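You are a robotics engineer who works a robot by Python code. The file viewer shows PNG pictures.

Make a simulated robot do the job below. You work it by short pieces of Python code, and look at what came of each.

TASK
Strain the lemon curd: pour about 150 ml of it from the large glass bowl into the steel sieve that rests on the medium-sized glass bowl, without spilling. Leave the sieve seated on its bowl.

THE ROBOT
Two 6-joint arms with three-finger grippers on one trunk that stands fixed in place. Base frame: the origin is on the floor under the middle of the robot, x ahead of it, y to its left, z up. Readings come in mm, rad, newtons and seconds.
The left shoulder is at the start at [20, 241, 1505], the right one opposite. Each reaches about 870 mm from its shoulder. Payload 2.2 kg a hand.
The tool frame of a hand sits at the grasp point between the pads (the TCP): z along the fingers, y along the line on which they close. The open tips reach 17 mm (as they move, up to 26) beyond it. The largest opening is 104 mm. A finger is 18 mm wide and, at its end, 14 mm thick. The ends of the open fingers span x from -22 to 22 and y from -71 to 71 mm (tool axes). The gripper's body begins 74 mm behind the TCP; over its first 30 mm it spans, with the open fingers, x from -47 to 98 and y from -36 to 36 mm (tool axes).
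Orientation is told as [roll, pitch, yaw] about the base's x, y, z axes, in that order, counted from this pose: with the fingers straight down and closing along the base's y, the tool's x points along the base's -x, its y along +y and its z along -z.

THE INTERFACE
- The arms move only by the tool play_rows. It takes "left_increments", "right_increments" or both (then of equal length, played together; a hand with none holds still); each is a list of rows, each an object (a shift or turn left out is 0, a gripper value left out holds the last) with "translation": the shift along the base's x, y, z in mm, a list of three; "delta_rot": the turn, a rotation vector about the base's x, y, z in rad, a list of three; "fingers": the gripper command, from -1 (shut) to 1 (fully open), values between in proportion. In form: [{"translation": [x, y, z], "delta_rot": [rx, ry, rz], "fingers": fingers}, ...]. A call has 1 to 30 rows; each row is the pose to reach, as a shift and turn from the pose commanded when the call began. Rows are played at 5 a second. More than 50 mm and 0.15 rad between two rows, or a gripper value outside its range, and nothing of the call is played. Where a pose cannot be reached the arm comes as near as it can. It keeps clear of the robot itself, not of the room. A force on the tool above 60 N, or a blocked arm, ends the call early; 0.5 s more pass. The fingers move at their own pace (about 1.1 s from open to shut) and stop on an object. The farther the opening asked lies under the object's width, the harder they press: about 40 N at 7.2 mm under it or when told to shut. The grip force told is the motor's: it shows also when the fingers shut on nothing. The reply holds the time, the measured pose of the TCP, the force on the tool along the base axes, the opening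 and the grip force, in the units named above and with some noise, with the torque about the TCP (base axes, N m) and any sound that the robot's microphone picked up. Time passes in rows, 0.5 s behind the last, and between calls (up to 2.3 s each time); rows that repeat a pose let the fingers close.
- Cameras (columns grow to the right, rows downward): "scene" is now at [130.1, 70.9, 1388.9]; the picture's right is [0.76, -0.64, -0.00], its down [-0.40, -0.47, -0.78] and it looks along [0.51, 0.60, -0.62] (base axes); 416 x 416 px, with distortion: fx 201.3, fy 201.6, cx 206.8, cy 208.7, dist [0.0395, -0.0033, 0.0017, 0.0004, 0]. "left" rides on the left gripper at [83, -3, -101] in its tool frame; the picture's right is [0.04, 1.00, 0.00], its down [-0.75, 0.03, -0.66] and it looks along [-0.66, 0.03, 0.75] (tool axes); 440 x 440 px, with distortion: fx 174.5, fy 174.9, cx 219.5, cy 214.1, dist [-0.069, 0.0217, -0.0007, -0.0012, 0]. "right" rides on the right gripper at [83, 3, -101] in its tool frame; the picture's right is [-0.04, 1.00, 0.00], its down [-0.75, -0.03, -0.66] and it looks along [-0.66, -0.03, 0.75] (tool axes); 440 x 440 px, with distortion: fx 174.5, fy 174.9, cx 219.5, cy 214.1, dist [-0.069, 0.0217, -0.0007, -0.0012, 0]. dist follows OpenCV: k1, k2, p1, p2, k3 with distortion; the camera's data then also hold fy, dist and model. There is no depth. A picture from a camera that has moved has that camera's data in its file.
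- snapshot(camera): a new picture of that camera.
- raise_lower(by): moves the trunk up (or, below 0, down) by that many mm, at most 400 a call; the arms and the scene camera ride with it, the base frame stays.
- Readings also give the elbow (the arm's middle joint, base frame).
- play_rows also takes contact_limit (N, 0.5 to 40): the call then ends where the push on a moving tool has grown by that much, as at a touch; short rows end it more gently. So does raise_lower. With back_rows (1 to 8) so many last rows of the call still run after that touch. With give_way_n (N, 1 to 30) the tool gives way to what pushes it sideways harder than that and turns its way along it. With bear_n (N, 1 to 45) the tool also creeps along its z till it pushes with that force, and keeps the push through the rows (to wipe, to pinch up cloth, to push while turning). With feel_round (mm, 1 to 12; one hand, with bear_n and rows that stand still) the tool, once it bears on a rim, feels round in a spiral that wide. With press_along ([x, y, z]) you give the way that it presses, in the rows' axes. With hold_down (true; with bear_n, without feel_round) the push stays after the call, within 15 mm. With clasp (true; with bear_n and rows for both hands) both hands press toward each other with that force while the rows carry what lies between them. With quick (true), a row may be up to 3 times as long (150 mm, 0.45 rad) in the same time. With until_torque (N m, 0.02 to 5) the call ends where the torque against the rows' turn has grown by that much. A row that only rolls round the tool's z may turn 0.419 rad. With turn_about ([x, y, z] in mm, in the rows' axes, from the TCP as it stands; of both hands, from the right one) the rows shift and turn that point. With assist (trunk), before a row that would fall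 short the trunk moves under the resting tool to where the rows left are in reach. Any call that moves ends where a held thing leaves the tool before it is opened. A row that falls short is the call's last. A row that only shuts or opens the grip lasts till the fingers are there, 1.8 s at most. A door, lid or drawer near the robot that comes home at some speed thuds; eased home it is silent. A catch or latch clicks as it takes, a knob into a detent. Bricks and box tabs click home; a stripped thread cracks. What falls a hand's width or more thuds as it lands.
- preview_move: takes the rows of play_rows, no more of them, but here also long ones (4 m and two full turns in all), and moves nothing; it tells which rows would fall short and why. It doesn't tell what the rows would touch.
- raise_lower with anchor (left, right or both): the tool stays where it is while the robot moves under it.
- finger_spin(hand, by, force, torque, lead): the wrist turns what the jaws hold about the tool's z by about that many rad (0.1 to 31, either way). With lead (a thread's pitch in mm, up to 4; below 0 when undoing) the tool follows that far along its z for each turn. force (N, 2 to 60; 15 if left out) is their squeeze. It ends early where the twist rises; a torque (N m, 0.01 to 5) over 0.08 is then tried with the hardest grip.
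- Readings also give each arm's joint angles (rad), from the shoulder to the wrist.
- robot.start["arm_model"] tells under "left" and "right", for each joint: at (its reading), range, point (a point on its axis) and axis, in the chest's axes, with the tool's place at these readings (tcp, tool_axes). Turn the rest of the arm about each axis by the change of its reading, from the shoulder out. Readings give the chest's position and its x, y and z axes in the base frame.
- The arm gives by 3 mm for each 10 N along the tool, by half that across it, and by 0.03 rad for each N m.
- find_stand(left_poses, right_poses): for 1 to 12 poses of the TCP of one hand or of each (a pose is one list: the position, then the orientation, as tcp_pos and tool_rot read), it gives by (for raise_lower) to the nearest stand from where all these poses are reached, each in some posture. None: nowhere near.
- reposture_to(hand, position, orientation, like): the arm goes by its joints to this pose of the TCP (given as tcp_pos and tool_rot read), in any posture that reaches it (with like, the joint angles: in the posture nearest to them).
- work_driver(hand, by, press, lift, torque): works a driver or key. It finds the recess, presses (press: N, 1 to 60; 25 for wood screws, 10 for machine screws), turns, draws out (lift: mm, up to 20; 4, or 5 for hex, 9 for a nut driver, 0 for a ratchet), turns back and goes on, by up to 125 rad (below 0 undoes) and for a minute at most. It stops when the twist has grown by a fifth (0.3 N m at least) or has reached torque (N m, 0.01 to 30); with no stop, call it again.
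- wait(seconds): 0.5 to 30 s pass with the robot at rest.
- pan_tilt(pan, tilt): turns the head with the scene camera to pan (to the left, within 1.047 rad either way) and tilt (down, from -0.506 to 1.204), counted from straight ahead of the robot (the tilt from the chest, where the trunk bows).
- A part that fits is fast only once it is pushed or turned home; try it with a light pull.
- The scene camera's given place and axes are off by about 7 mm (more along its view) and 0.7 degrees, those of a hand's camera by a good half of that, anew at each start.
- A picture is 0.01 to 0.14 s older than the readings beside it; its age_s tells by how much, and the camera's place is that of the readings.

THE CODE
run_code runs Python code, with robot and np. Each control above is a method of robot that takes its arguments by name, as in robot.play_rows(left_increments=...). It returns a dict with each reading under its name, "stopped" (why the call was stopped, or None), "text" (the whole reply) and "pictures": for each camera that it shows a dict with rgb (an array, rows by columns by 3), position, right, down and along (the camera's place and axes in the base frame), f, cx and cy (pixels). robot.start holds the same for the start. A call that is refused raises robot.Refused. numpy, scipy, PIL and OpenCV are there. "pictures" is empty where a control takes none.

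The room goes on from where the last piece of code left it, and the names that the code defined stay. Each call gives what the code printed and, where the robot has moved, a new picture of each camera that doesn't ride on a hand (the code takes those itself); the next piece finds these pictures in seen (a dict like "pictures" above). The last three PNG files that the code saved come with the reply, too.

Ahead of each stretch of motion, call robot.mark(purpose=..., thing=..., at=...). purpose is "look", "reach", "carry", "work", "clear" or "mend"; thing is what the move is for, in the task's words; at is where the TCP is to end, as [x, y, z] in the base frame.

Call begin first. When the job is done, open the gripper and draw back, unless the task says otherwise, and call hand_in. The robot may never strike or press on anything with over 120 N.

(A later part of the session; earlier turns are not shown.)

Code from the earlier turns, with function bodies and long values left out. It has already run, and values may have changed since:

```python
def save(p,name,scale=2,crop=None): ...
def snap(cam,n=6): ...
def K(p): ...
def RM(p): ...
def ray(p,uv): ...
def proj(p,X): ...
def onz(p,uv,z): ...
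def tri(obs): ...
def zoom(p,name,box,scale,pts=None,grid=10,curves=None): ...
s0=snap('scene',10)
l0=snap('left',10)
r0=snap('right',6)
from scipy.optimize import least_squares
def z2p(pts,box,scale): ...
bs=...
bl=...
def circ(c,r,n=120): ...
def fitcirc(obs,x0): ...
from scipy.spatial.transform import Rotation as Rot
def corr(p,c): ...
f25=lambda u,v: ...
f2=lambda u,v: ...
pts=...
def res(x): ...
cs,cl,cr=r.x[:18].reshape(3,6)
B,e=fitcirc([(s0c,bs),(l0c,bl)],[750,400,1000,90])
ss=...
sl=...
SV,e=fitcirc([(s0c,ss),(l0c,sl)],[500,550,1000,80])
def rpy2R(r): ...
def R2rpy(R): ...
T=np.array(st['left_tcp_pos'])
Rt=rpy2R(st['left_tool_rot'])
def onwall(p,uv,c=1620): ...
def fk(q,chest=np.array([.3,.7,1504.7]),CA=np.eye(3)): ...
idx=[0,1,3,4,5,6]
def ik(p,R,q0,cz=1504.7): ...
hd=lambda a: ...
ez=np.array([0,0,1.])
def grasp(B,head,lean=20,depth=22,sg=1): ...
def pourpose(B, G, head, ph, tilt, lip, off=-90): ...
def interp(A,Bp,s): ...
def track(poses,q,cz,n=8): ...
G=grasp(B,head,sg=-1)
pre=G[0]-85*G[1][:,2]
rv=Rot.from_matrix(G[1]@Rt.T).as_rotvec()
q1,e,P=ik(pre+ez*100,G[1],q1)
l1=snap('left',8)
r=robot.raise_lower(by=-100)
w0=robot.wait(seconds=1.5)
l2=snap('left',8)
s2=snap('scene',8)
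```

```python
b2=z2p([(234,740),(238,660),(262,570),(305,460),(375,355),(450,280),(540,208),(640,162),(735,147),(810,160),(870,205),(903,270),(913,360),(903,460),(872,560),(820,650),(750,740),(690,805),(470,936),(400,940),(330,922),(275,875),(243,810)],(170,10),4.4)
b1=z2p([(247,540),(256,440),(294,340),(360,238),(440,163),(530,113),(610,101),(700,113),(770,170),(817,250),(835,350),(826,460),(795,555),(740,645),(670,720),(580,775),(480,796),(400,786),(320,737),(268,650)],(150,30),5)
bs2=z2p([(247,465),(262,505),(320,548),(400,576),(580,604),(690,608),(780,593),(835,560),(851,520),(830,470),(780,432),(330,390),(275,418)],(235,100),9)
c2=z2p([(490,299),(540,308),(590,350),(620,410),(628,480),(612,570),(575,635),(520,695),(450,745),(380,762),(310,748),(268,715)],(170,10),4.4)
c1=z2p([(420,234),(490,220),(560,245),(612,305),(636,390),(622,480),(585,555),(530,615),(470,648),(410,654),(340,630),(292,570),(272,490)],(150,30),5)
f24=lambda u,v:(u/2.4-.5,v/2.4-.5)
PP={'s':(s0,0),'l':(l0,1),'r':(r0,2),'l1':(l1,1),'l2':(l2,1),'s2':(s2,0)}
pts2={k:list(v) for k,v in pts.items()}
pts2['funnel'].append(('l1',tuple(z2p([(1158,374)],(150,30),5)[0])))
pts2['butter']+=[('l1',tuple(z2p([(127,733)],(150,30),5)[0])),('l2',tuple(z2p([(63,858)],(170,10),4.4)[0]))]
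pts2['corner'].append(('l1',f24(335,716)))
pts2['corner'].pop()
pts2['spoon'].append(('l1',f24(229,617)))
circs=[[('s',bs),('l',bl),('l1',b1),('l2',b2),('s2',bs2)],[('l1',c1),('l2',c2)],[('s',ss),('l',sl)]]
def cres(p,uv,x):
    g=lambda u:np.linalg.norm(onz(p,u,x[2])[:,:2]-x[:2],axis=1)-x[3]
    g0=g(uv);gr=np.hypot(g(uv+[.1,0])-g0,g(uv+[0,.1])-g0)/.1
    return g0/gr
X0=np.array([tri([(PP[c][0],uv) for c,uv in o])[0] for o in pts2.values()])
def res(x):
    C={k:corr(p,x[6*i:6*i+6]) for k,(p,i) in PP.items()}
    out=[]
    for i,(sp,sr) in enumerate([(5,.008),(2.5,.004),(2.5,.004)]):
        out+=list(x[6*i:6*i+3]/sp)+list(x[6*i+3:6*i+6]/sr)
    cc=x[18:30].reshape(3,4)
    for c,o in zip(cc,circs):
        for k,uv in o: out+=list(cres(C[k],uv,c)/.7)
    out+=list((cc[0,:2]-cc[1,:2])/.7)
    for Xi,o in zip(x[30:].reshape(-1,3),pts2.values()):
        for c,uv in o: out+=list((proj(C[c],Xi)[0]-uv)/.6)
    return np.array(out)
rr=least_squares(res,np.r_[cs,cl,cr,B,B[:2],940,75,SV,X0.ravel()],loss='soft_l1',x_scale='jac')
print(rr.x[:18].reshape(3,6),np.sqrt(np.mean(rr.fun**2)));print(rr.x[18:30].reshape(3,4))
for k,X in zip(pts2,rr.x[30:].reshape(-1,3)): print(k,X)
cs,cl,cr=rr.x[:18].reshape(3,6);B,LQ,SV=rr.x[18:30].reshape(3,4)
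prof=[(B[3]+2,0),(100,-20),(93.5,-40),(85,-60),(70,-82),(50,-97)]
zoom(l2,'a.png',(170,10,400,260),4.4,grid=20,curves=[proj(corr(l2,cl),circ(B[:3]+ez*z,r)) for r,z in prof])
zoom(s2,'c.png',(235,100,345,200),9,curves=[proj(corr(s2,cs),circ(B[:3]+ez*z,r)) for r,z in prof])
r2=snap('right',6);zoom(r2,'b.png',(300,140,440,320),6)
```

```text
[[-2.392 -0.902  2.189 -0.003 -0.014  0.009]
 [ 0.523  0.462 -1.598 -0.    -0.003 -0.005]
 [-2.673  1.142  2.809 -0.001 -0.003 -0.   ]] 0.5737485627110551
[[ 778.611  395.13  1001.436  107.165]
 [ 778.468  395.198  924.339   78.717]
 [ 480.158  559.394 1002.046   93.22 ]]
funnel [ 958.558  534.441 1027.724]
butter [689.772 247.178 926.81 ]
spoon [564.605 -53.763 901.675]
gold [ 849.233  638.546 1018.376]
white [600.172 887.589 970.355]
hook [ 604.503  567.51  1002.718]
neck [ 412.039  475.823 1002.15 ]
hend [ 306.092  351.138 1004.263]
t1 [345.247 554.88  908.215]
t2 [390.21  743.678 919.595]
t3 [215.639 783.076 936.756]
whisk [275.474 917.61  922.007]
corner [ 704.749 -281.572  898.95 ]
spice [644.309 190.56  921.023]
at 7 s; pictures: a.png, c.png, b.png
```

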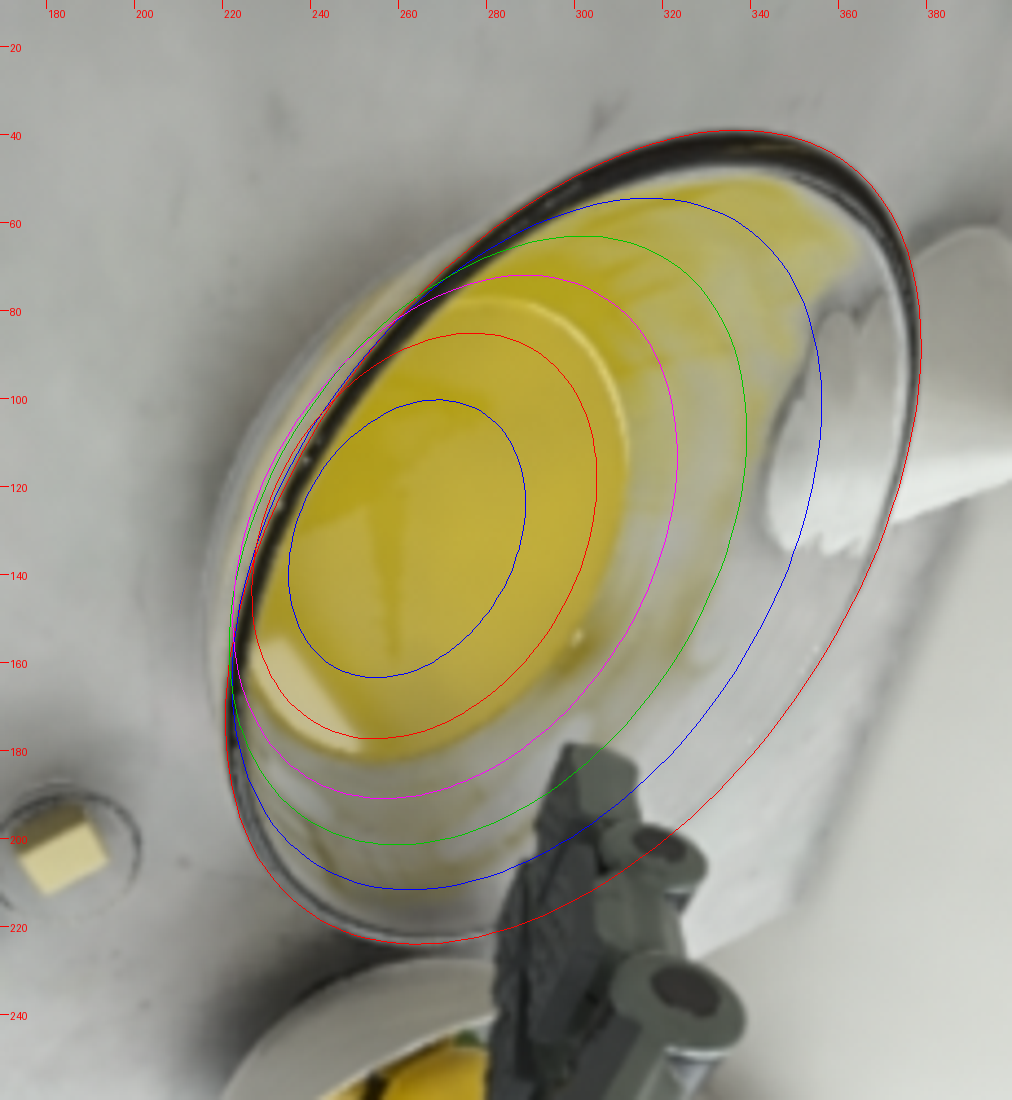

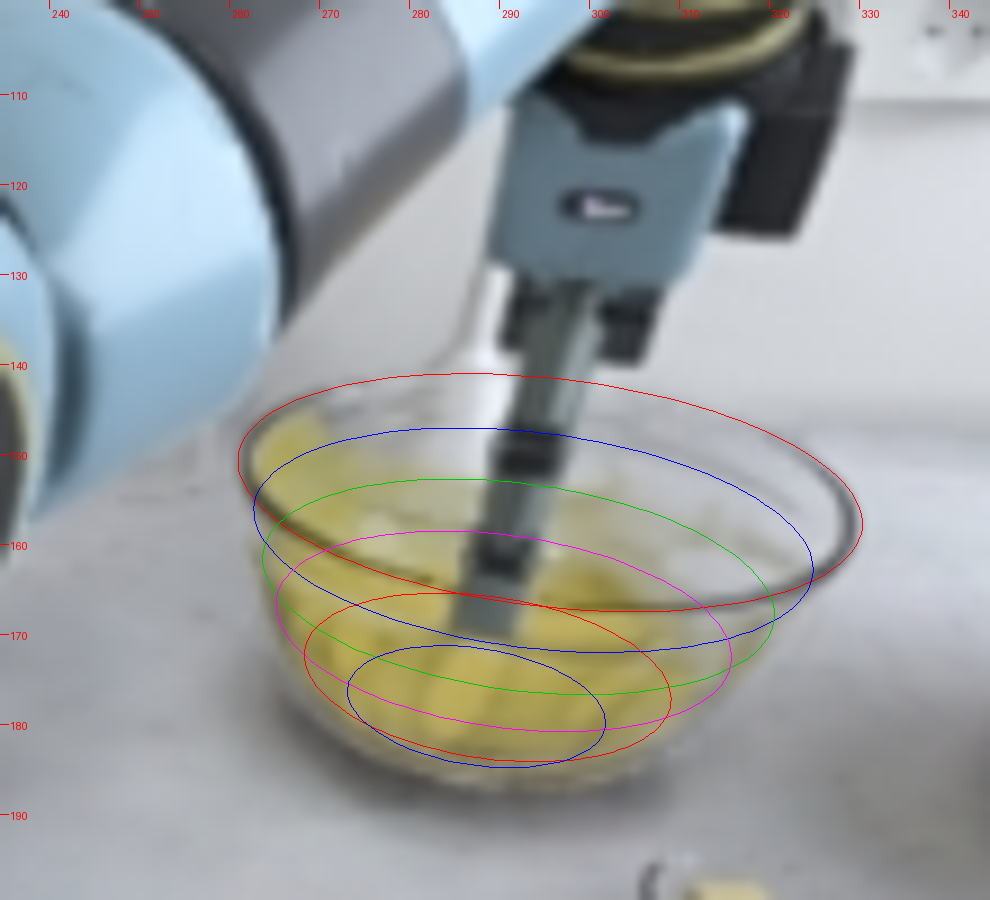

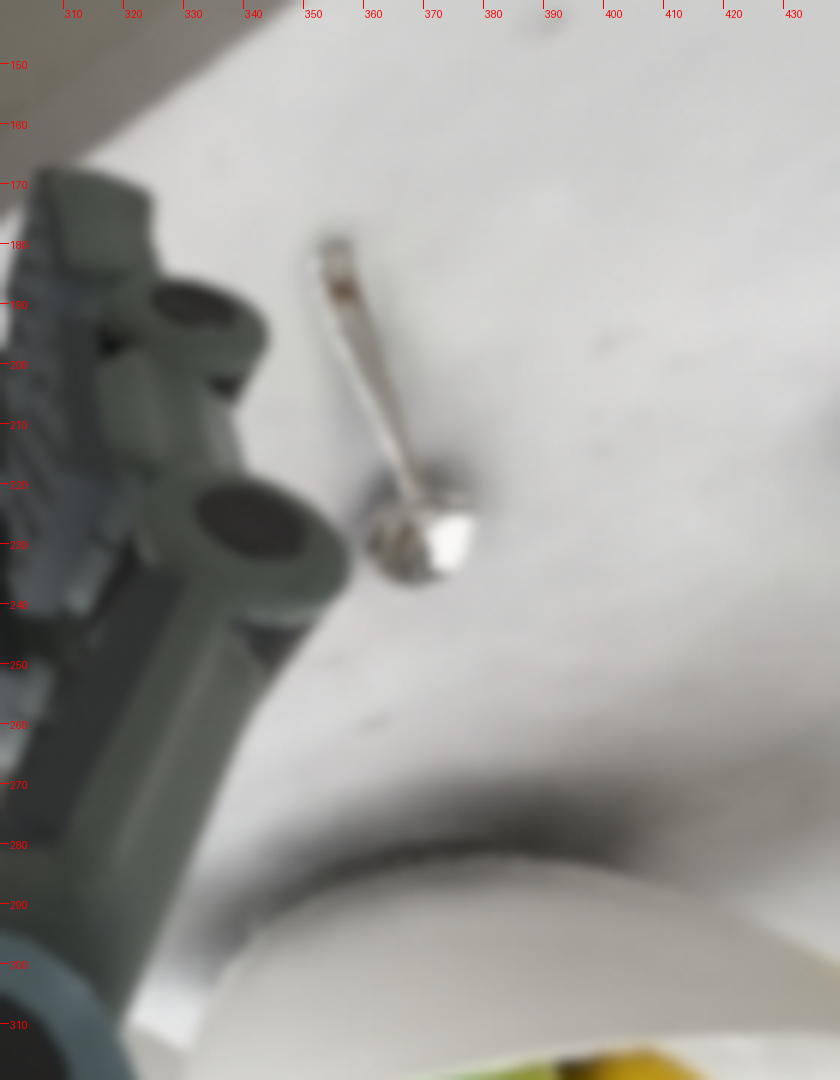

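```python
def meas(r): return np.array(r['left_tcp_pos']),rpy2R(r['left_tool_rot'])
CMD=meas(w0)
def mkrows(poses,fing=None):
    rows=[]
    for i,(p,R) in enumerate(poses):
        d=dict(translation=[float(v) for v in p-CMD[0]],delta_rot=[float(v) for v in Rot.from_matrix(R@CMD[1].T).as_rotvec()])
        if fing is not None: d['fingers']=float(fing[i] if hasattr(fing,'__len__') else fing)
        rows.append(d)
    return rows
def brief(r):
    print('\n'.join(l for l in r['text'].split('\n') if not l.startswith(('right_','head','trunk','chest axes'))))
def play(poses,fing=None,quiet=False,**kw):
    global CMD,last
    last=robot.play_rows(left_increments=mkrows(poses,fing),**kw)
    CMD=poses[-1] if not last['stopped'] else meas(last)
    if not quiet: brief(last)
    return last
ease=lambda n:(1-np.cos(np.linspace(0,np.pi,n+1)[1:]))/2
G=grasp(B-[0,0,0,1.0],205,lean=16.5,depth=21,sg=-1);print(G[0])
op=lambda w:w/52-1
print(ik(*G,q1,1404.3)[:2])
robot.mark(purpose='reach',thing='large glass bowl',at=[float(v) for v in G[0]])
r=play([interp(CMD,G,s) for s in ease(8)],[op(w) for w in [85,66,48,32,30,30,30,30]])
l3=snap('left',6); s3=snap('scene',4)
zoom(l3,'a.png',(120,20,440,340),3.2,grid=20,curves=[proj(corr(l3,cl),circ(B[:3],B[3]))])
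zoom(s3,'c.png',(235,100,345,200),8)
```

```text
[687.798 352.783 981.301]
(array([ 1.01 ,  0.134,  0.   ,  0.446, -0.023, -1.188, -1.232]), np.float64(2.0643995671897665e-13))
time_s: 8.8
left_tcp_pos: [685.3, 353.6, 983.5]
left_tool_rot: [0.289, -0.001, -1.137]
left_force: [-0.2, -0.6, -0.8]
left_ft_torque: [0.0, -0.01, -0.01]
left_gripper_width: 30.1
left_grasp_force: 0.0
left_joint angles: [0.979, 0.138, 0.0, 0.52, -0.014, -1.225, -1.236]
left_elbow: [320.9, 290.3, 1239.3]
left joints allow a turn about the tool's z of: [1.745, -4.189]
chest position: [2.0, 0.3, 1404.3]
at 9 s; pictures: scene, a.png, c.png
```

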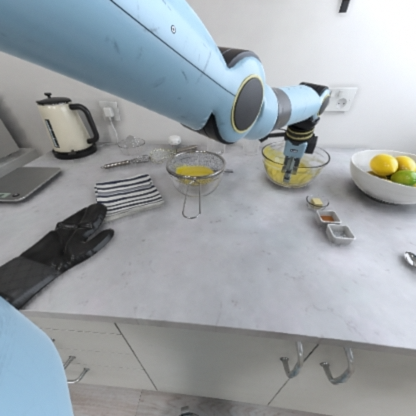

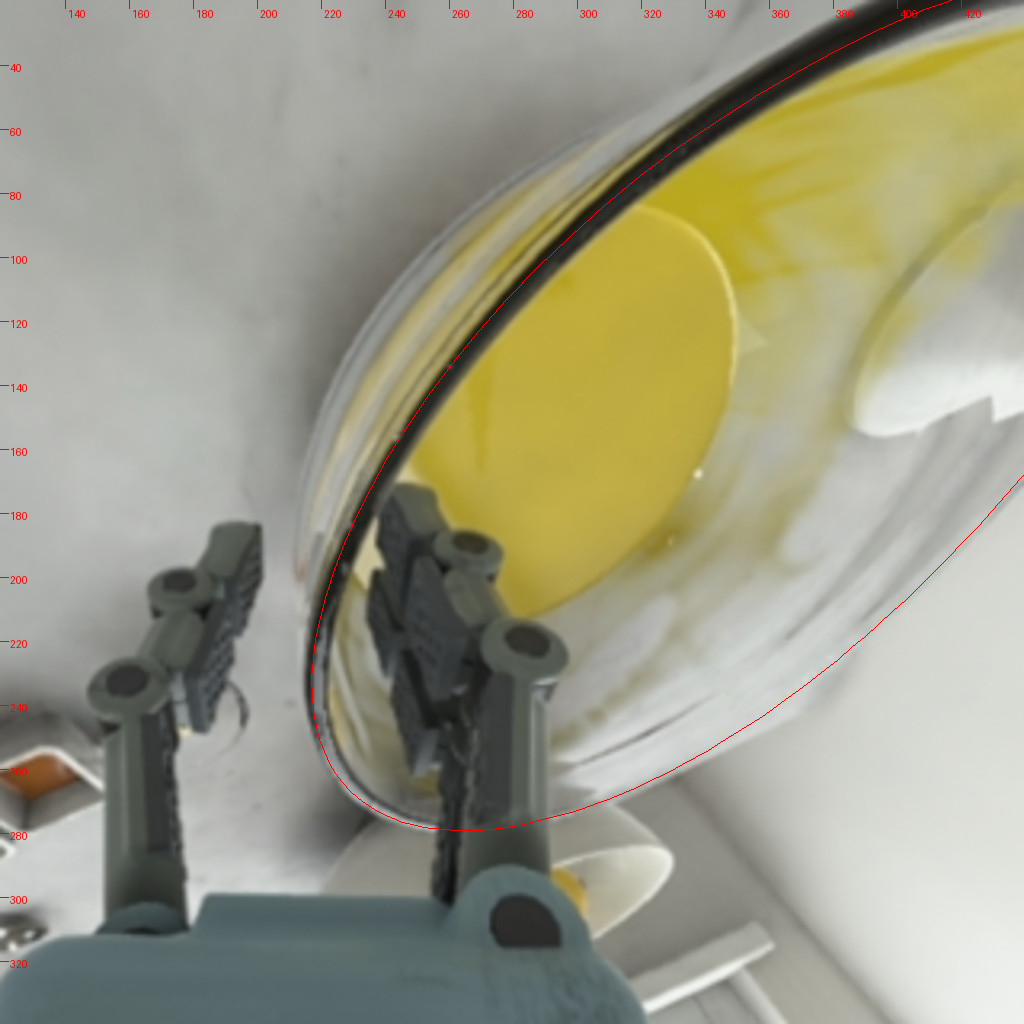

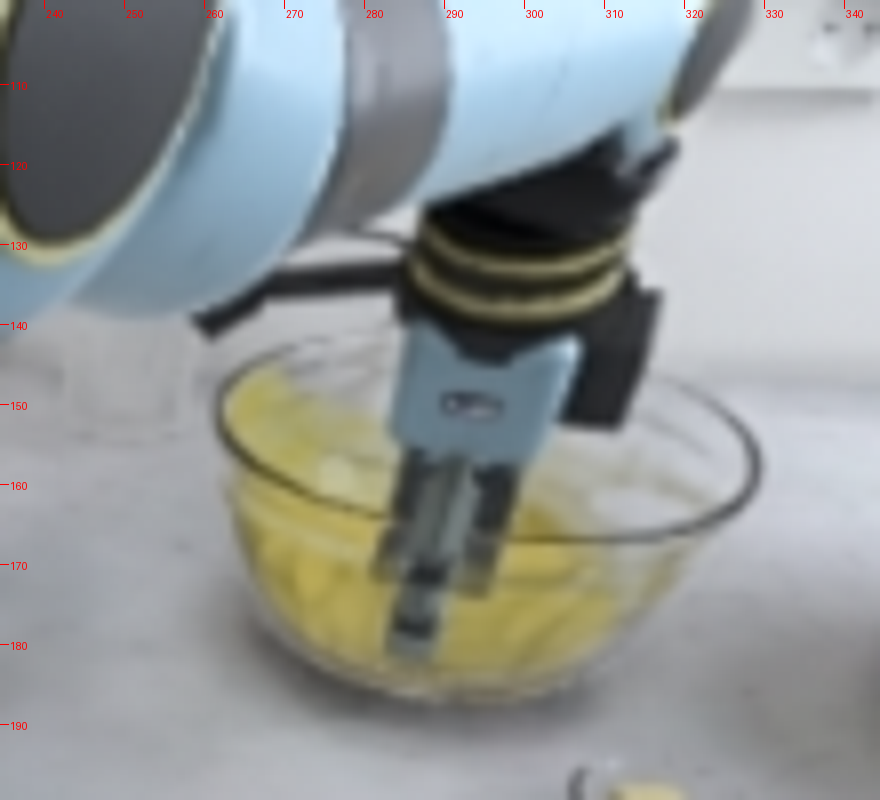

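```python
def intool(p,TR):
    q=corr(p,cl);Tt,R=TR
    q['position']=R.T@(q['position']-Tt)
    for k in ['right','down','along']: q[k]=R.T@q[k]
    return q
lt=intool(l3,meas(r));print(lt['position'])
def onx(p,uv,x):
    d=ray(p,uv); t=(x-p['position'][0])/d[:,0]; return p['position']+d*t[:,None]
zoom(l3,'a.png',(140,150,310,310),6,grid=10,curves=[proj(lt,[(9,-15,25),(9,-15,-28),(-9,-15,-28),(-9,-15,25),(9,-15,25)]),proj(lt,[(22,15,25),(22,15,-28),(-22,15,-28),(-22,15,25),(22,15,25)])])
Tm,Rm=meas(r);print(Rm.T@(B[:3]+B[3]*hd(205)-Tm))
```

```text
[  84.647   -1.2   -101.314]
[ -1.827   0.279 -18.627]
at 9 s; pictures: a.png
```

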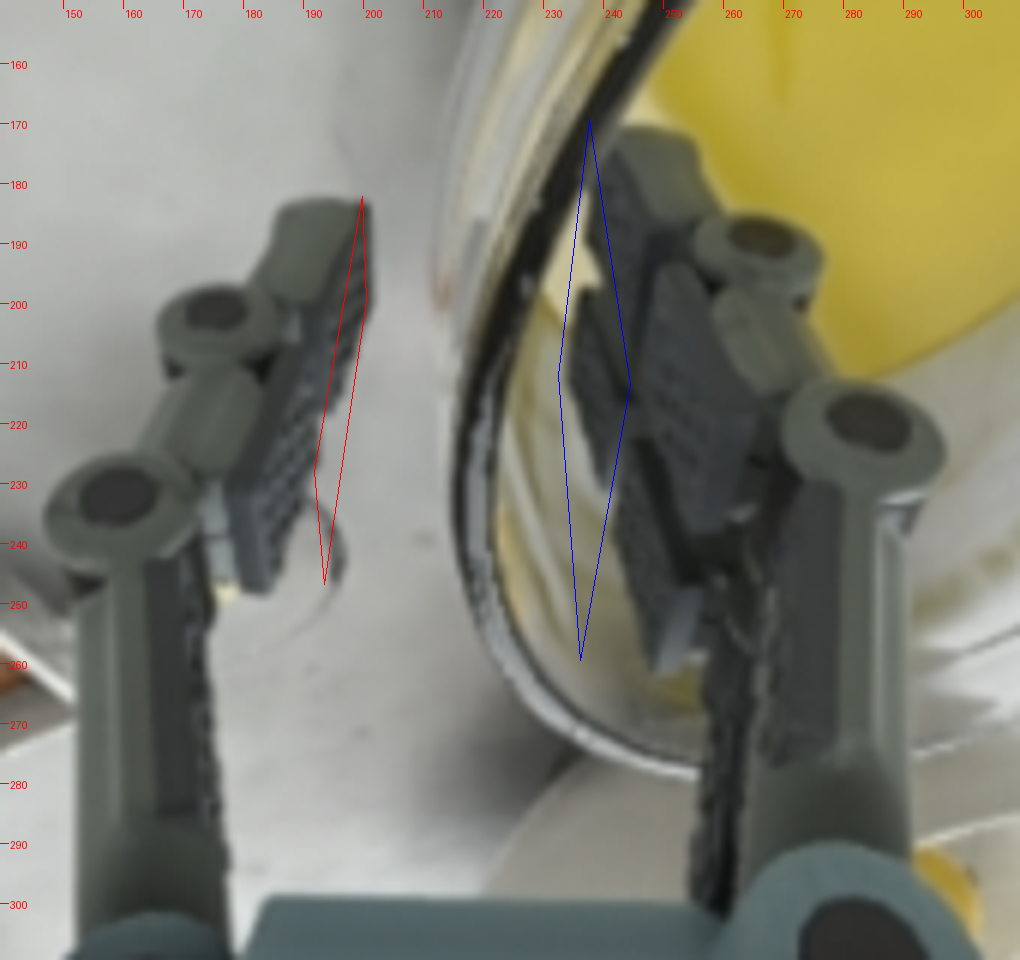

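```python
CMD=meas(r)
Rg=grasp(B,205,lean=24,sg=-1)[1]
G=(B[:3]+102.5*hd(205)-22.5*ez,Rg)
robot.mark(purpose='reach',thing='large glass bowl',at=[float(v) for v in G[0]])
r=play([interp(CMD,G,s) for s in [.3,.75,1,1]],[op(26),op(20),op(14),-1])
l4=snap('left',6); s4=snap('scene',4)
zoom(l4,'a.png',(120,20,440,340),3.2,grid=20,curves=[proj(corr(l4,cl),circ(B[:3],B[3]))])
zoom(s4,'c.png',(235,100,345,200),8,curves=[proj(corr(s4,cs),circ(B[:3],B[3]))])
```

```text
time_s: 10.5
left_tcp_pos: [686.9, 351.8, 977.5]
left_tool_rot: [0.42, -0.003, -1.126]
left_force: [-3.6, 2.0, -1.0]
left_ft_torque: [-0.19, -0.04, 0.22]
left_gripper_width: 9.6
left_grasp_force: 39.6
left_joint angles: [0.829, 0.126, 0.0, 0.757, -0.065, -1.194, -1.19]
left_elbow: [293.4, 282.5, 1196.4]
left joints allow a turn about the tool's z of: [1.745, -4.189]
chest position: [1.5, 0.5, 1404.2]
at 11 s; pictures: scene, a.png, c.png
```

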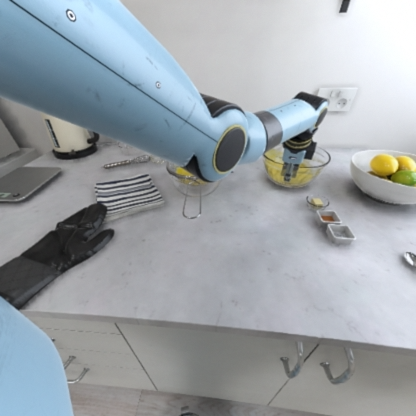

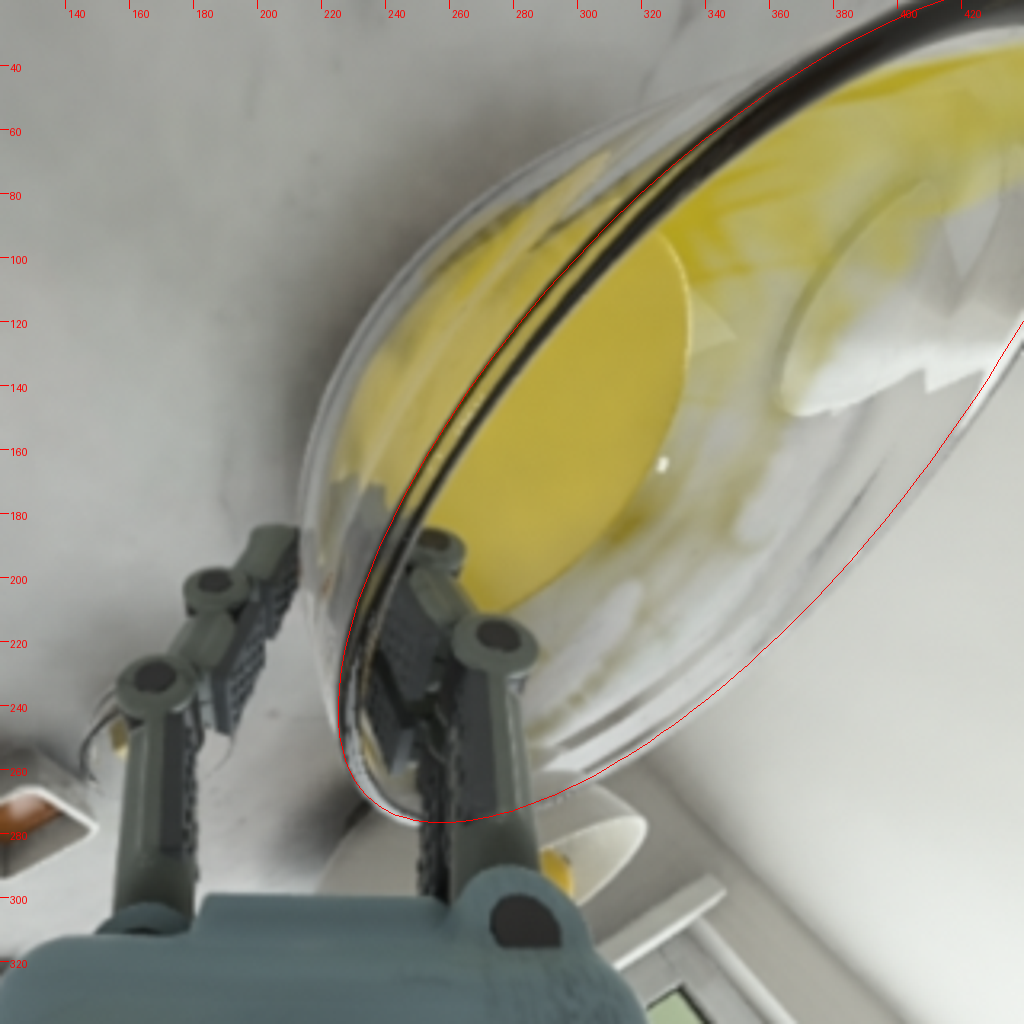

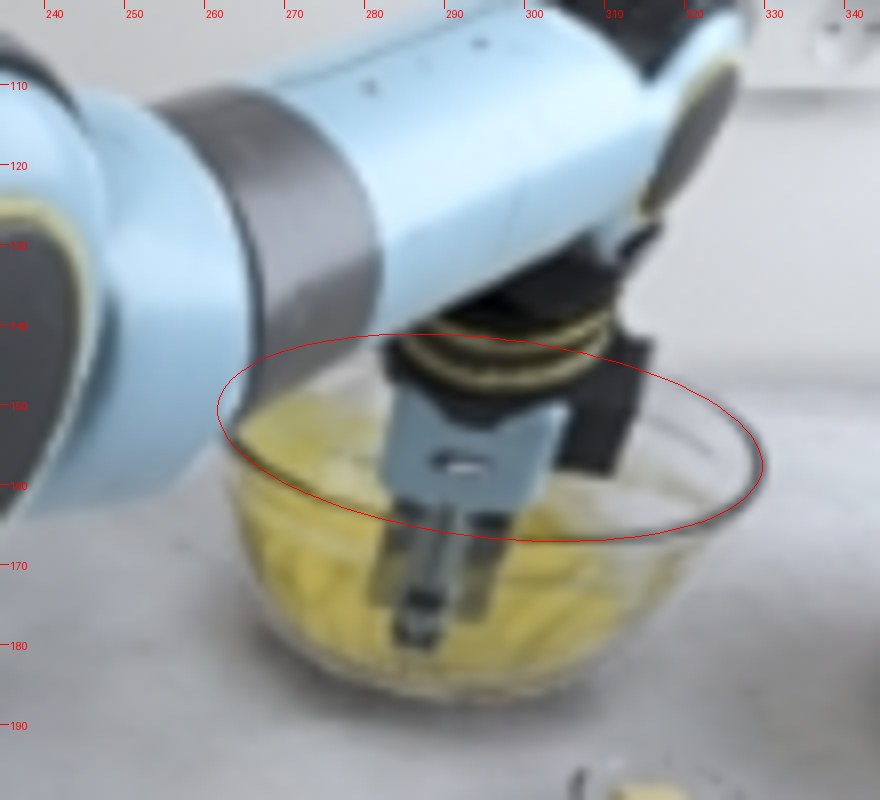

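```python
Gm=meas(r); Gcmd=G; r4=r
Lf=(G[0]+ez*28,grasp(B,205,lean=26.5,sg=-1)[1])
robot.mark(purpose='carry',thing='large glass bowl',at=[float(v) for v in Lf[0]+ez*120])
r=play([interp(CMD,Lf,s) for s in ease(6)])
l5=snap('left',6); s5=snap('scene',4)
lt4=intool(l4,Gm)
rimT=(circ(B[:3],B[3])-Gm[0])@Gm[1]
zoom(l5,'a.png',(120,0,440,340),3.2,grid=20,curves=[proj(lt4,rimT)])
zoom(s5,'c.png',(235,100,345,200),8,curves=[proj(corr(s5,cs),circ(B[:3]+ez*26,B[3]))])
```

```text
time_s: 12.3
left_tcp_pos: [687.0, 350.5, 1005.7]
left_tool_rot: [0.44, 0.002, -1.134]
left_force: [-0.1, 0.6, -11.1]
left_ft_torque: [-0.44, 0.98, 0.04]
left_gripper_width: 9.6
left_grasp_force: 39.5
left_joint angles: [0.805, 0.124, 0.0, 0.892, -0.07, -1.281, -1.201]
left_elbow: [286.8, 282.4, 1189.7]
left joints allow a turn about the tool's z of: [1.745, -4.189]
chest position: [3.8, 0.3, 1404.8]
at 12 s; pictures: scene, a.png, c.png
```

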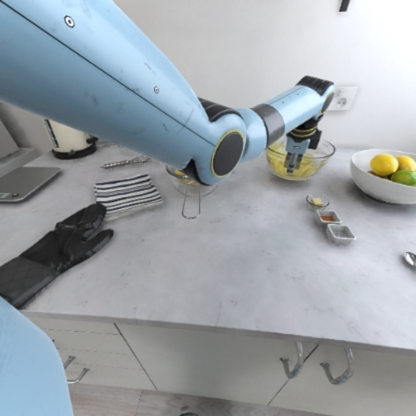

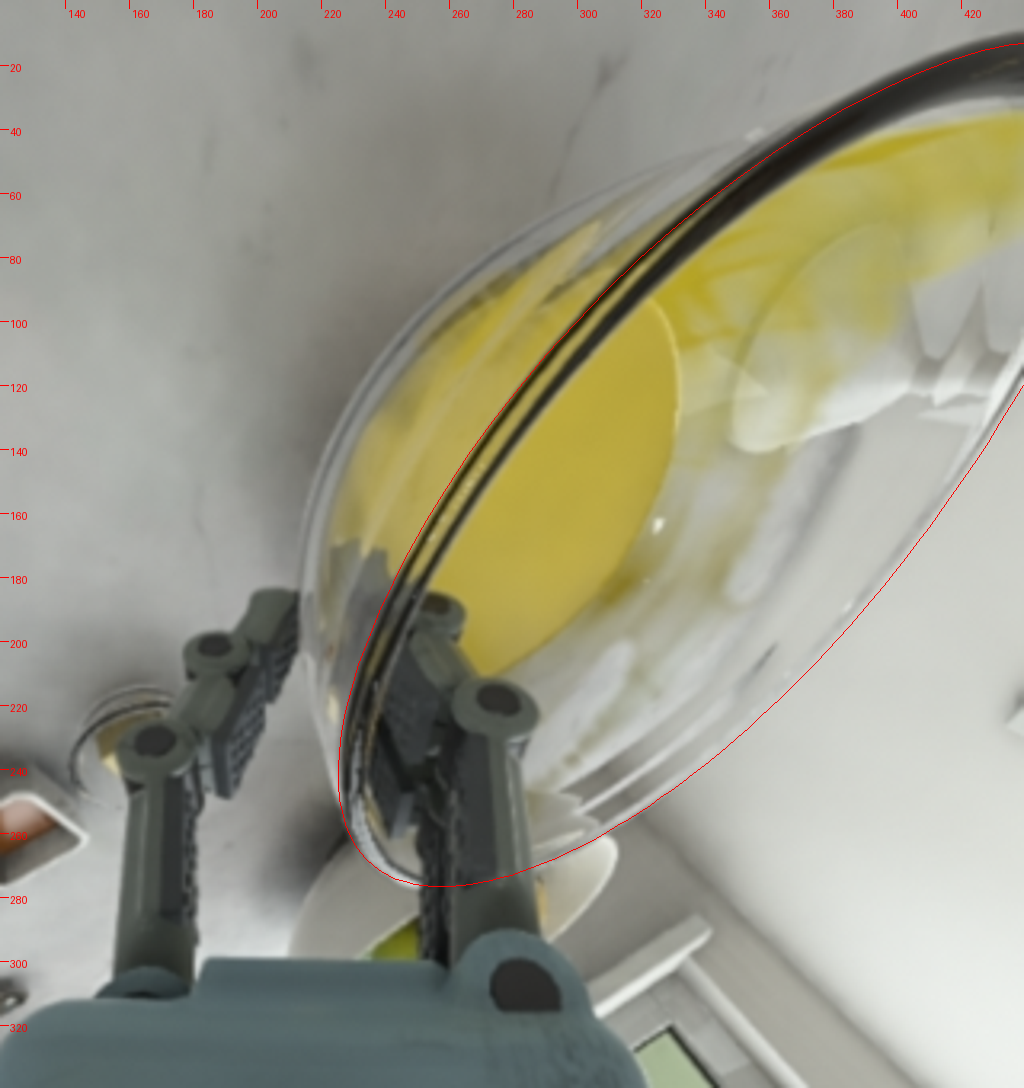

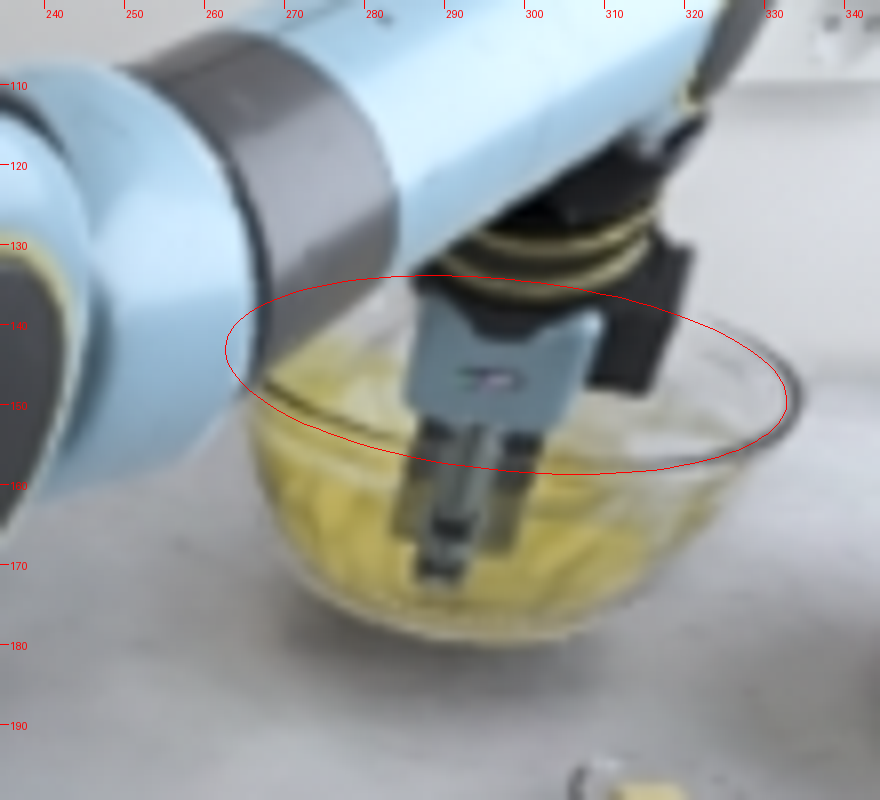

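```python
r5=r
r=robot.raise_lower(by=115);brief(r)
ws=[robot.wait(seconds=t) for t in (0.5,4)]
for w in ws: print(w['time_s'],w['left_mean force'],w['left_ft_torque'],w['right_mean force'])
brief(ws[-1])
l6=snap('left',8); s6=snap('scene',4)
zoom(l6,'a.png',(120,0,440,340),3.2,grid=20,curves=[proj(lt4,rimT)])
c3=z2p([(640,206),(690,222),(725,270),(737,340),(727,415),(690,490),(640,550),(580,595),(530,616)],(120,20),3.2)
rr=least_squares(lambda x:np.concatenate([cres(corr(p,cl),uv,np.r_[B[:2],x]) for p,uv in [(l1,c1),(l2,c2),(l3,c3)]]),LQ[2:]);print(rr.x,rr.fun.std())
D=np.array([0,20,40,60,75,85,92,96,96.5]);RI=np.array([105,99.5,93.5,86.5,78,68,55,35,0])
def vol(t,head=0):
    d=np.arange(.25,96.5,.5);r_=np.interp(d,D,RI);t=np.radians(t)
    x0=105-(d*np.cos(t)+head)/np.sin(t);c=np.clip(x0/r_,-1,1)
    return (r_**2*(np.arccos(c)-c*np.sqrt(1-c*c))).sum()*.5/1000
d=np.arange(.25,96.5,.5);print('V',(np.pi*np.interp(d,D,RI)**2*(d>B[2]-rr.x[0])).sum()*.5/1000)
print([(t,round(vol(t)),round(vol(t,4))) for t in range(34,74,2)])
```

```text
time_s: 14.1
left_tcp_pos: [687.4, 350.6, 1118.6]
left_tool_rot: [0.455, 0.002, -1.135]
left_force: [-0.4, 0.4, -12.4]
left_ft_torque: [-0.52, 1.11, -0.03]
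left_gripper_width: 9.6
left_grasp_force: 40.0
left_joint angles: [0.792, 0.122, 0.0, 0.89, -0.079, -1.258, -1.196]
left_elbow: [286.3, 280.9, 1303.6]
chest position: [2.9, 1.6, 1522.7]
14.6 [0.18, 0.07, -12.12] [-0.53, 1.17, -0.01] [0.23, 0.1, -0.01]
18.6 [0.01, -0.04, -12.27] [-0.54, 1.15, 0.0] [-0.12, 0.07, -0.06]
time_s: 18.6
left_tcp_pos: [686.4, 350.1, 1118.6]
left_tool_rot: [0.461, 0.003, -1.135]
left_force: [-0.1, 0.1, -12.6]
left_mean force: [0.01, -0.04, -12.27]
left_ft_torque: [-0.54, 1.15, 0.0]
left_gripper_width: 9.6
left_grasp_force: 39.8
left_joint angles: [0.787, 0.12, 0.0, 0.897, -0.084, -1.257, -1.194]
left_elbow: [282.4, 284.4, 1302.6]
chest position: [2.5, 1.5, 1522.8]
[924.749  79.488] 0.8358223726661339
V 249.37879736889275
[(34, 577, 672), (36, 507, 598), (38, 445, 530), (40, 388, 468), (42, 336, 411), (44, 290, 360), (46, 248, 314), (48, 211, 272), (50, 177, 234), (52, 147, 200), (54, 120, 169), (56, 96, 141), (58, 75, 116), (60, 57, 94), (62, 41, 75), (64, 28, 58), (66, 18, 44), (68, 10, 32), (70, 4, 22), (72, 1, 15)]
at 19 s; pictures: scene, a.png
```

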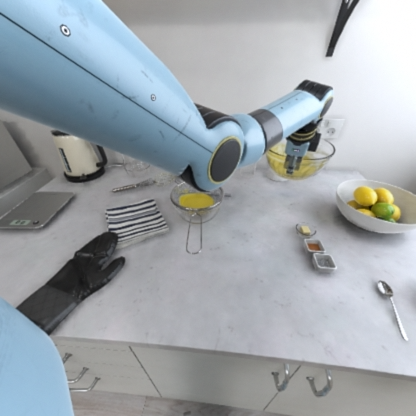

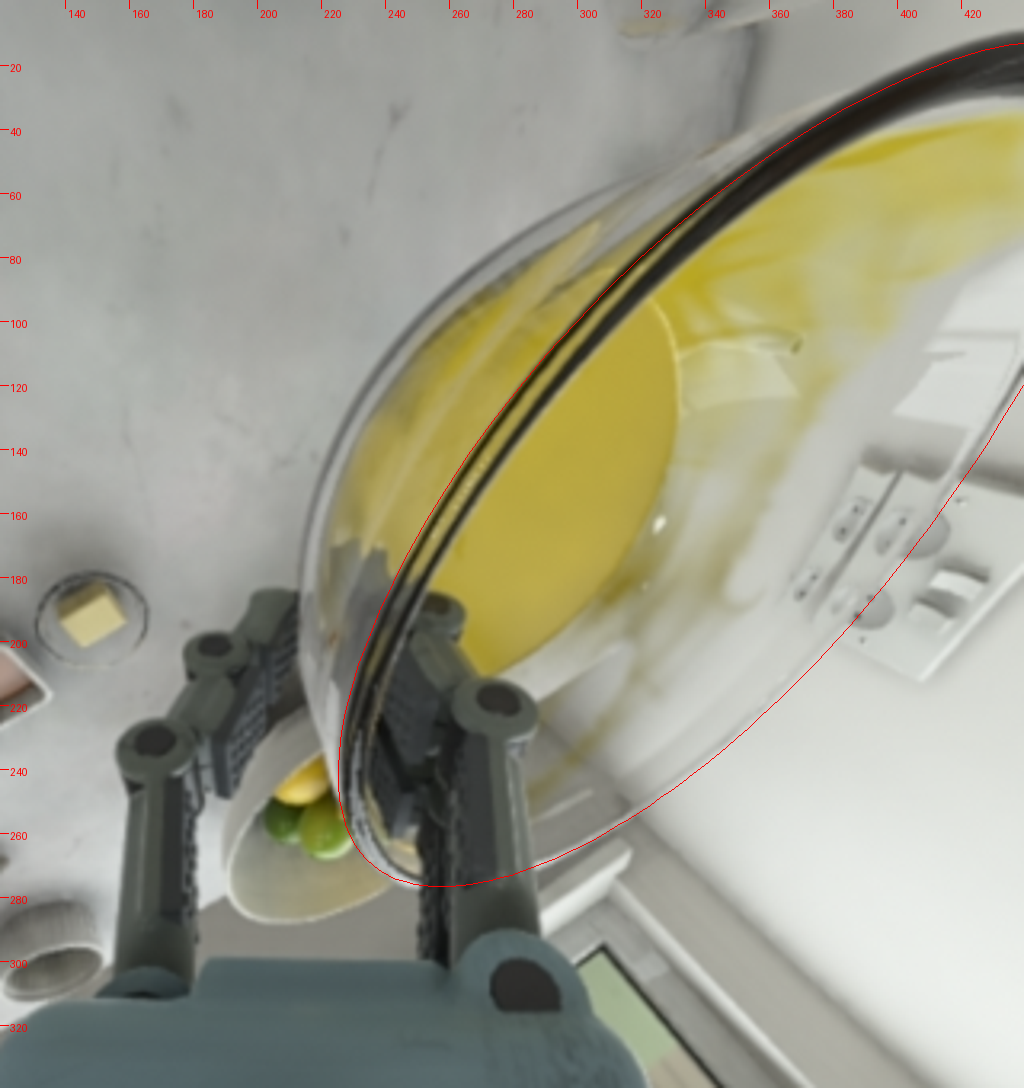

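```python
W0=12.27
r6=ws[-1];M6=meas(r6)
Bc0=Gm[1].T@(B[:3]-Gm[0]);Bn0=Gm[1].T@ez;print(Bc0,Bn0)
def rimfit(uv,c0,n0):
    def f(x):
        n=Rot.from_rotvec(x[3:]).apply(n0);c=c0+x[:3]
        def g(u):
            d=ray(lt4,u);t=((c-lt4['position'])@n)/(d@n);return np.linalg.norm(lt4['position']+d*t[:,None]-c,axis=1)-B[3]
        g0=g(uv);gr=np.hypot(g(uv+[.1,0])-g0,g(uv+[0,.1])-g0)/.1
        return np.r_[g0/gr,x[:3]/5,x[3:]/.05]
    r=least_squares(f,np.zeros(6));return c0+r.x[:3],Rot.from_rotvec(r.x[3:]).apply(n0),r.fun.std()
b6=z2p([(1000,65),(900,97),(800,152),(700,228),(600,326),(520,420),(450,526),(395,632),(362,730),(355,790),(372,850),(420,882),(600,838),(800,660),(950,472),(1015,378)],(120,0),3.2)
Bc,Bn,e=rimfit(b6,Bc0,Bn0);print(Bc,Bn,e,M6[1]@Bn)
# bowl frame in the tool: f = toward the pouring lip
def bowlframe(Bc,Bn):
    f=Bc-Bn*(Bc@Bn);f/=np.linalg.norm(f);return np.c_[f,np.cross(Bn,f),Bn]
BF=bowlframe(Bc,Bn)
def pose_c(c,ph,tilt):
    Rb=Rot.from_euler('ZY',[ph,tilt],degrees=True).as_matrix();R=Rb@BF.T
    return np.array(c)-R@Bc,R
def pose_lip(lip,ph,tilt):
    Rb=Rot.from_euler('ZY',[ph,tilt],degrees=True).as_matrix()
    return pose_c(np.array(lip)-108*Rb[:,0],ph,tilt)
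OD=np.array([0,20,40,60,77,90,98,102]);OR=np.array([109.5,104,98,91.5,84,74,62,50])
ang=np.linspace(0,2*np.pi,72)
dd=np.linspace(0,102,26)
OP=np.concatenate([np.c_[r_*np.cos(ang),r_*np.sin(ang),-d_+0*ang] for d_,r_ in list(zip(dd,np.interp(dd,OD,OR)))+[(102,35),(102,18)]])
from scipy.spatial import cKDTree
SVT=cKDTree(np.r_[circ(SV[:3],SV[3],200),np.linspace([412,476,1003],[306,351,1004],40),[[604,567,1003],[590,566,1003]]])
def state(P):
    c=P[0]+P[1]@Bc;Rb=P[1]@BF;n=Rb[:,2]
    dn=-ez+n*n[2];dn/=np.linalg.norm(dn)+1e-9
    X=OP@Rb.T+c
    return dict(c=np.round(c,1),tilt=round(float(np.degrees(np.arccos(n[2]))),2),lip=np.round(c+108*dn,1),low=round(X[:,2].min()),gap=round(SVT.query(X)[0].min()-3))
print(state(M6),Rot.from_matrix(M6[1]@BF).as_euler('ZYX',degrees=True))
CMD=M6
PH=122
LIP=SV[:3]-12*hd(PH)
c0=M6[0]+M6[1]@Bc;y0,t0,_=Rot.from_matrix(M6[1]@BF).as_euler('ZYX',degrees=True)
E=pose_lip(LIP+ez*72,PH,35);cE=E[0]+E[1]@Bc
path=[]
for s in ease(28):
    c=c0+(cE-c0)*s
    path.append(pose_c(c,y0+(PH-y0)*s,t0*(1-s)+35*np.clip((s-.35)/.65,0,1)**1.7))
q=np.array(r6['left_joint angles'])
for P in path[::3]:
    q,e,J=ik(*P,q,1522.8);print(np.round(q[idx],2),round(e,1),np.round(J[3]),state(P))
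for tl in [45,55,65]:
    P=pose_lip(LIP+ez*50,PH,tl);q,e,J=ik(*P,q,1522.8);print(np.round(q[idx],2),round(e,1),np.round(J[3]),np.round(J[5]),state(P))
print(robot.preview_move(left_increments=mkrows(path))['text'])
```

```text
[ -0.419 102.375  19.505] [-0.003  0.408 -0.913]
[ -1.357 105.057  22.213] [ 0.     0.434 -0.901] 0.5844131386946597 [-0.01  -0.008  1.   ]
{'c': array([ 781.3,  392.7, 1145.4]), 'tilt': 0.74, 'lip': array([ 694.8,  328. , 1144. ]), 'low': 1043, 'gap': 174} [24.217 -0.721  0.161]
[ 0.79  0.12  0.88 -0.08 -1.25 -1.19] 0.0 [ 283.  283. 1305.] {'c': array([ 780.5,  392.9, 1145.4]), 'tilt': 0.72, 'lip': array([ 682.2,  348.1, 1144.1]), 'low': 1043, 'gap': 173}
[ 0.77  0.1   0.93 -0.13 -1.28 -1.1 ] 0.0 [ 279.  277. 1299.] {'c': array([ 769. ,  396.7, 1145. ]), 'tilt': 0.69, 'lip': array([ 674.6,  344.3, 1143.7]), 'low': 1042, 'gap': 163}
[ 0.74  0.07  0.98 -0.22 -1.35 -0.91] 0.0 [ 273.  266. 1291.] {'c': array([ 745. ,  404.6, 1144.1]), 'tilt': 0.62, 'lip': array([ 660.5,  337.3, 1142.9]), 'low': 1042, 'gap': 142}
[ 0.73  0.03  0.99 -0.33 -1.43 -0.67] 0.0 [ 272.  253. 1289.] {'c': array([ 711.1,  415.8, 1142.8]), 'tilt': 0.52, 'lip': array([ 644.5,  330.8, 1141.8]), 'low': 1040, 'gap': 111}
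[ 0.77  0.01  0.93 -0.39 -1.54 -0.41] 0.0 [ 281.  246. 1298.] {'c': array([ 671.2,  428.9, 1141.2]), 'tilt': 0.91, 'lip': array([ 712.3,  528.7, 1139.5]), 'low': 1038, 'gap': 78}
[ 0.84  0.05  0.87 -0.29 -1.66 -0.16] 0.0 [ 295.  258. 1316.] {'c': array([ 629.8,  442.5, 1139.7]), 'tilt': 7.15, 'lip': array([ 641. ,  549.1, 1126.2]), 'low': 1032, 'gap': 49}
[ 0.87  0.13  0.87 -0.08 -1.76  0.06] 0.0 [ 299.  286. 1326.] {'c': array([ 591.4,  455.1, 1138.2]), 'tilt': 16.22, 'lip': array([ 575. ,  557.5, 1108. ]), 'low': 1026, 'gap': 29}
[ 0.84  0.23  0.97  0.16 -1.82  0.25] 0.0 [ 289.  320. 1323.] {'c': array([ 560.4,  465.3, 1137. ]), 'tilt': 25.53, 'lip': array([ 525. ,  556.1, 1090.5]), 'low': 1022, 'gap': 19}
[ 0.79  0.32  1.06  0.35 -1.84  0.4 ] 0.0 [ 273.  349. 1315.] {'c': array([ 540.4,  471.9, 1136.3]), 'tilt': 32.45, 'lip': array([ 495.8,  551.4, 1078.3]), 'low': 1020, 'gap': 16}
[ 0.77  0.35  1.11  0.42 -1.83  0.45] 0.0 [ 265.  360. 1312.] {'c': array([ 533.4,  474.2, 1136. ]), 'tilt': 35.0, 'lip': array([ 486.5,  549.2, 1074. ]), 'low': 1020, 'gap': 15}
[ 0.69  0.47  1.18  0.7  -1.77  0.47] 0.0 [ 238.  398. 1308.] [ 540.  467. 1384.] {'c': array([ 527. ,  484.5, 1128.4]), 'tilt': 45.0, 'lip': array([ 486.5,  549.2, 1052. ]), 'low': 1012, 'gap': 8}
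[ 0.63  0.61  1.23  1.   -1.71  0.48] 0.0 [ 210.  439. 1315.] [ 508.  517. 1396.] {'c': array([ 519.3,  496.7, 1140.5]), 'tilt': 55.0, 'lip': array([ 486.5,  549.2, 1052. ]), 'low': 1028, 'gap': 23}
[ 0.56  0.75  1.23  1.3  -1.62  0.44] 0.0 [ 180.  476. 1327.] [ 476.  568. 1398.] {'c': array([ 510.7,  510.5, 1149.9]), 'tilt': 65.0, 'lip': array([ 486.5,  549.2, 1052. ]), 'low': 1041, 'gap': 36}
every row is in reach
at 19 s; pictures: scene
```

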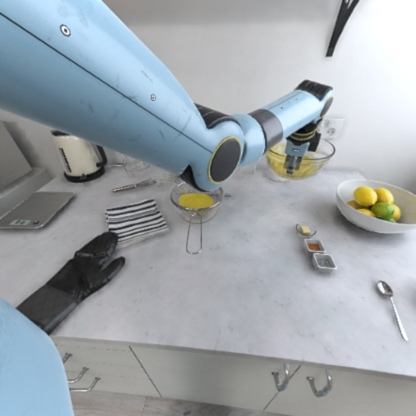

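```python
path=[(p+ez*6*s,R) for (p,R),s in zip(path,ease(28))]
robot.mark(purpose='carry',thing='large glass bowl',at=[float(v) for v in path[-1][0]])
r=play(path);print(state(meas(r)),state(CMD))
def view(r,tag=''):
    global lN,sN
    lN=snap('left',4); sN=snap('scene',4);M=meas(r);stt=state(M)
    rim=circ(np.zeros(3),B[3])@(M[1]@BF).T+stt['c']
    drop=[stt['lip'],np.r_[stt['lip'][:2],960]]
    zoom(lN,'a.png',(200,20,440,300),3.6,grid=20,curves=[proj(corr(lN,cl),c) for c in (rim,circ(SV[:3],SV[3]))])
    zoom(sN,'c.png',(140,90,280,240),6.5,curves=[proj(corr(sN,cs),c) for c in (rim,circ(SV[:3],SV[3]))])
view(r)
```

```text
time_s: 24.9
left_tcp_pos: [589.4, 391.0, 1181.5]
left_tool_rot: [-0.168, -0.003, 0.573]
left_force: [0.3, -0.5, -11.7]
left_ft_torque: [-0.79, -0.55, 0.02]
left_gripper_width: 9.6
left_grasp_force: 39.7
left_joint angles: [0.768, 0.36, 0.0, 1.133, 0.431, -1.845, 0.461]
left_elbow: [263.2, 360.1, 1310.7]
left joints allow a turn about the tool's z of: [3.316, -2.443]
chest position: [2.3, 0.7, 1522.6]
{'c': array([ 536.5,  475.7, 1142. ]), 'tilt': 35.32, 'lip': array([ 488.4,  549.5, 1079.6]), 'low': 1026, 'gap': 21} {'c': array([ 533.4,  474.2, 1142. ]), 'tilt': 35.0, 'lip': array([ 486.5,  549.2, 1080. ]), 'low': 1026, 'gap': 21}
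at 28 s; pictures: scene, a.png, c.png
```

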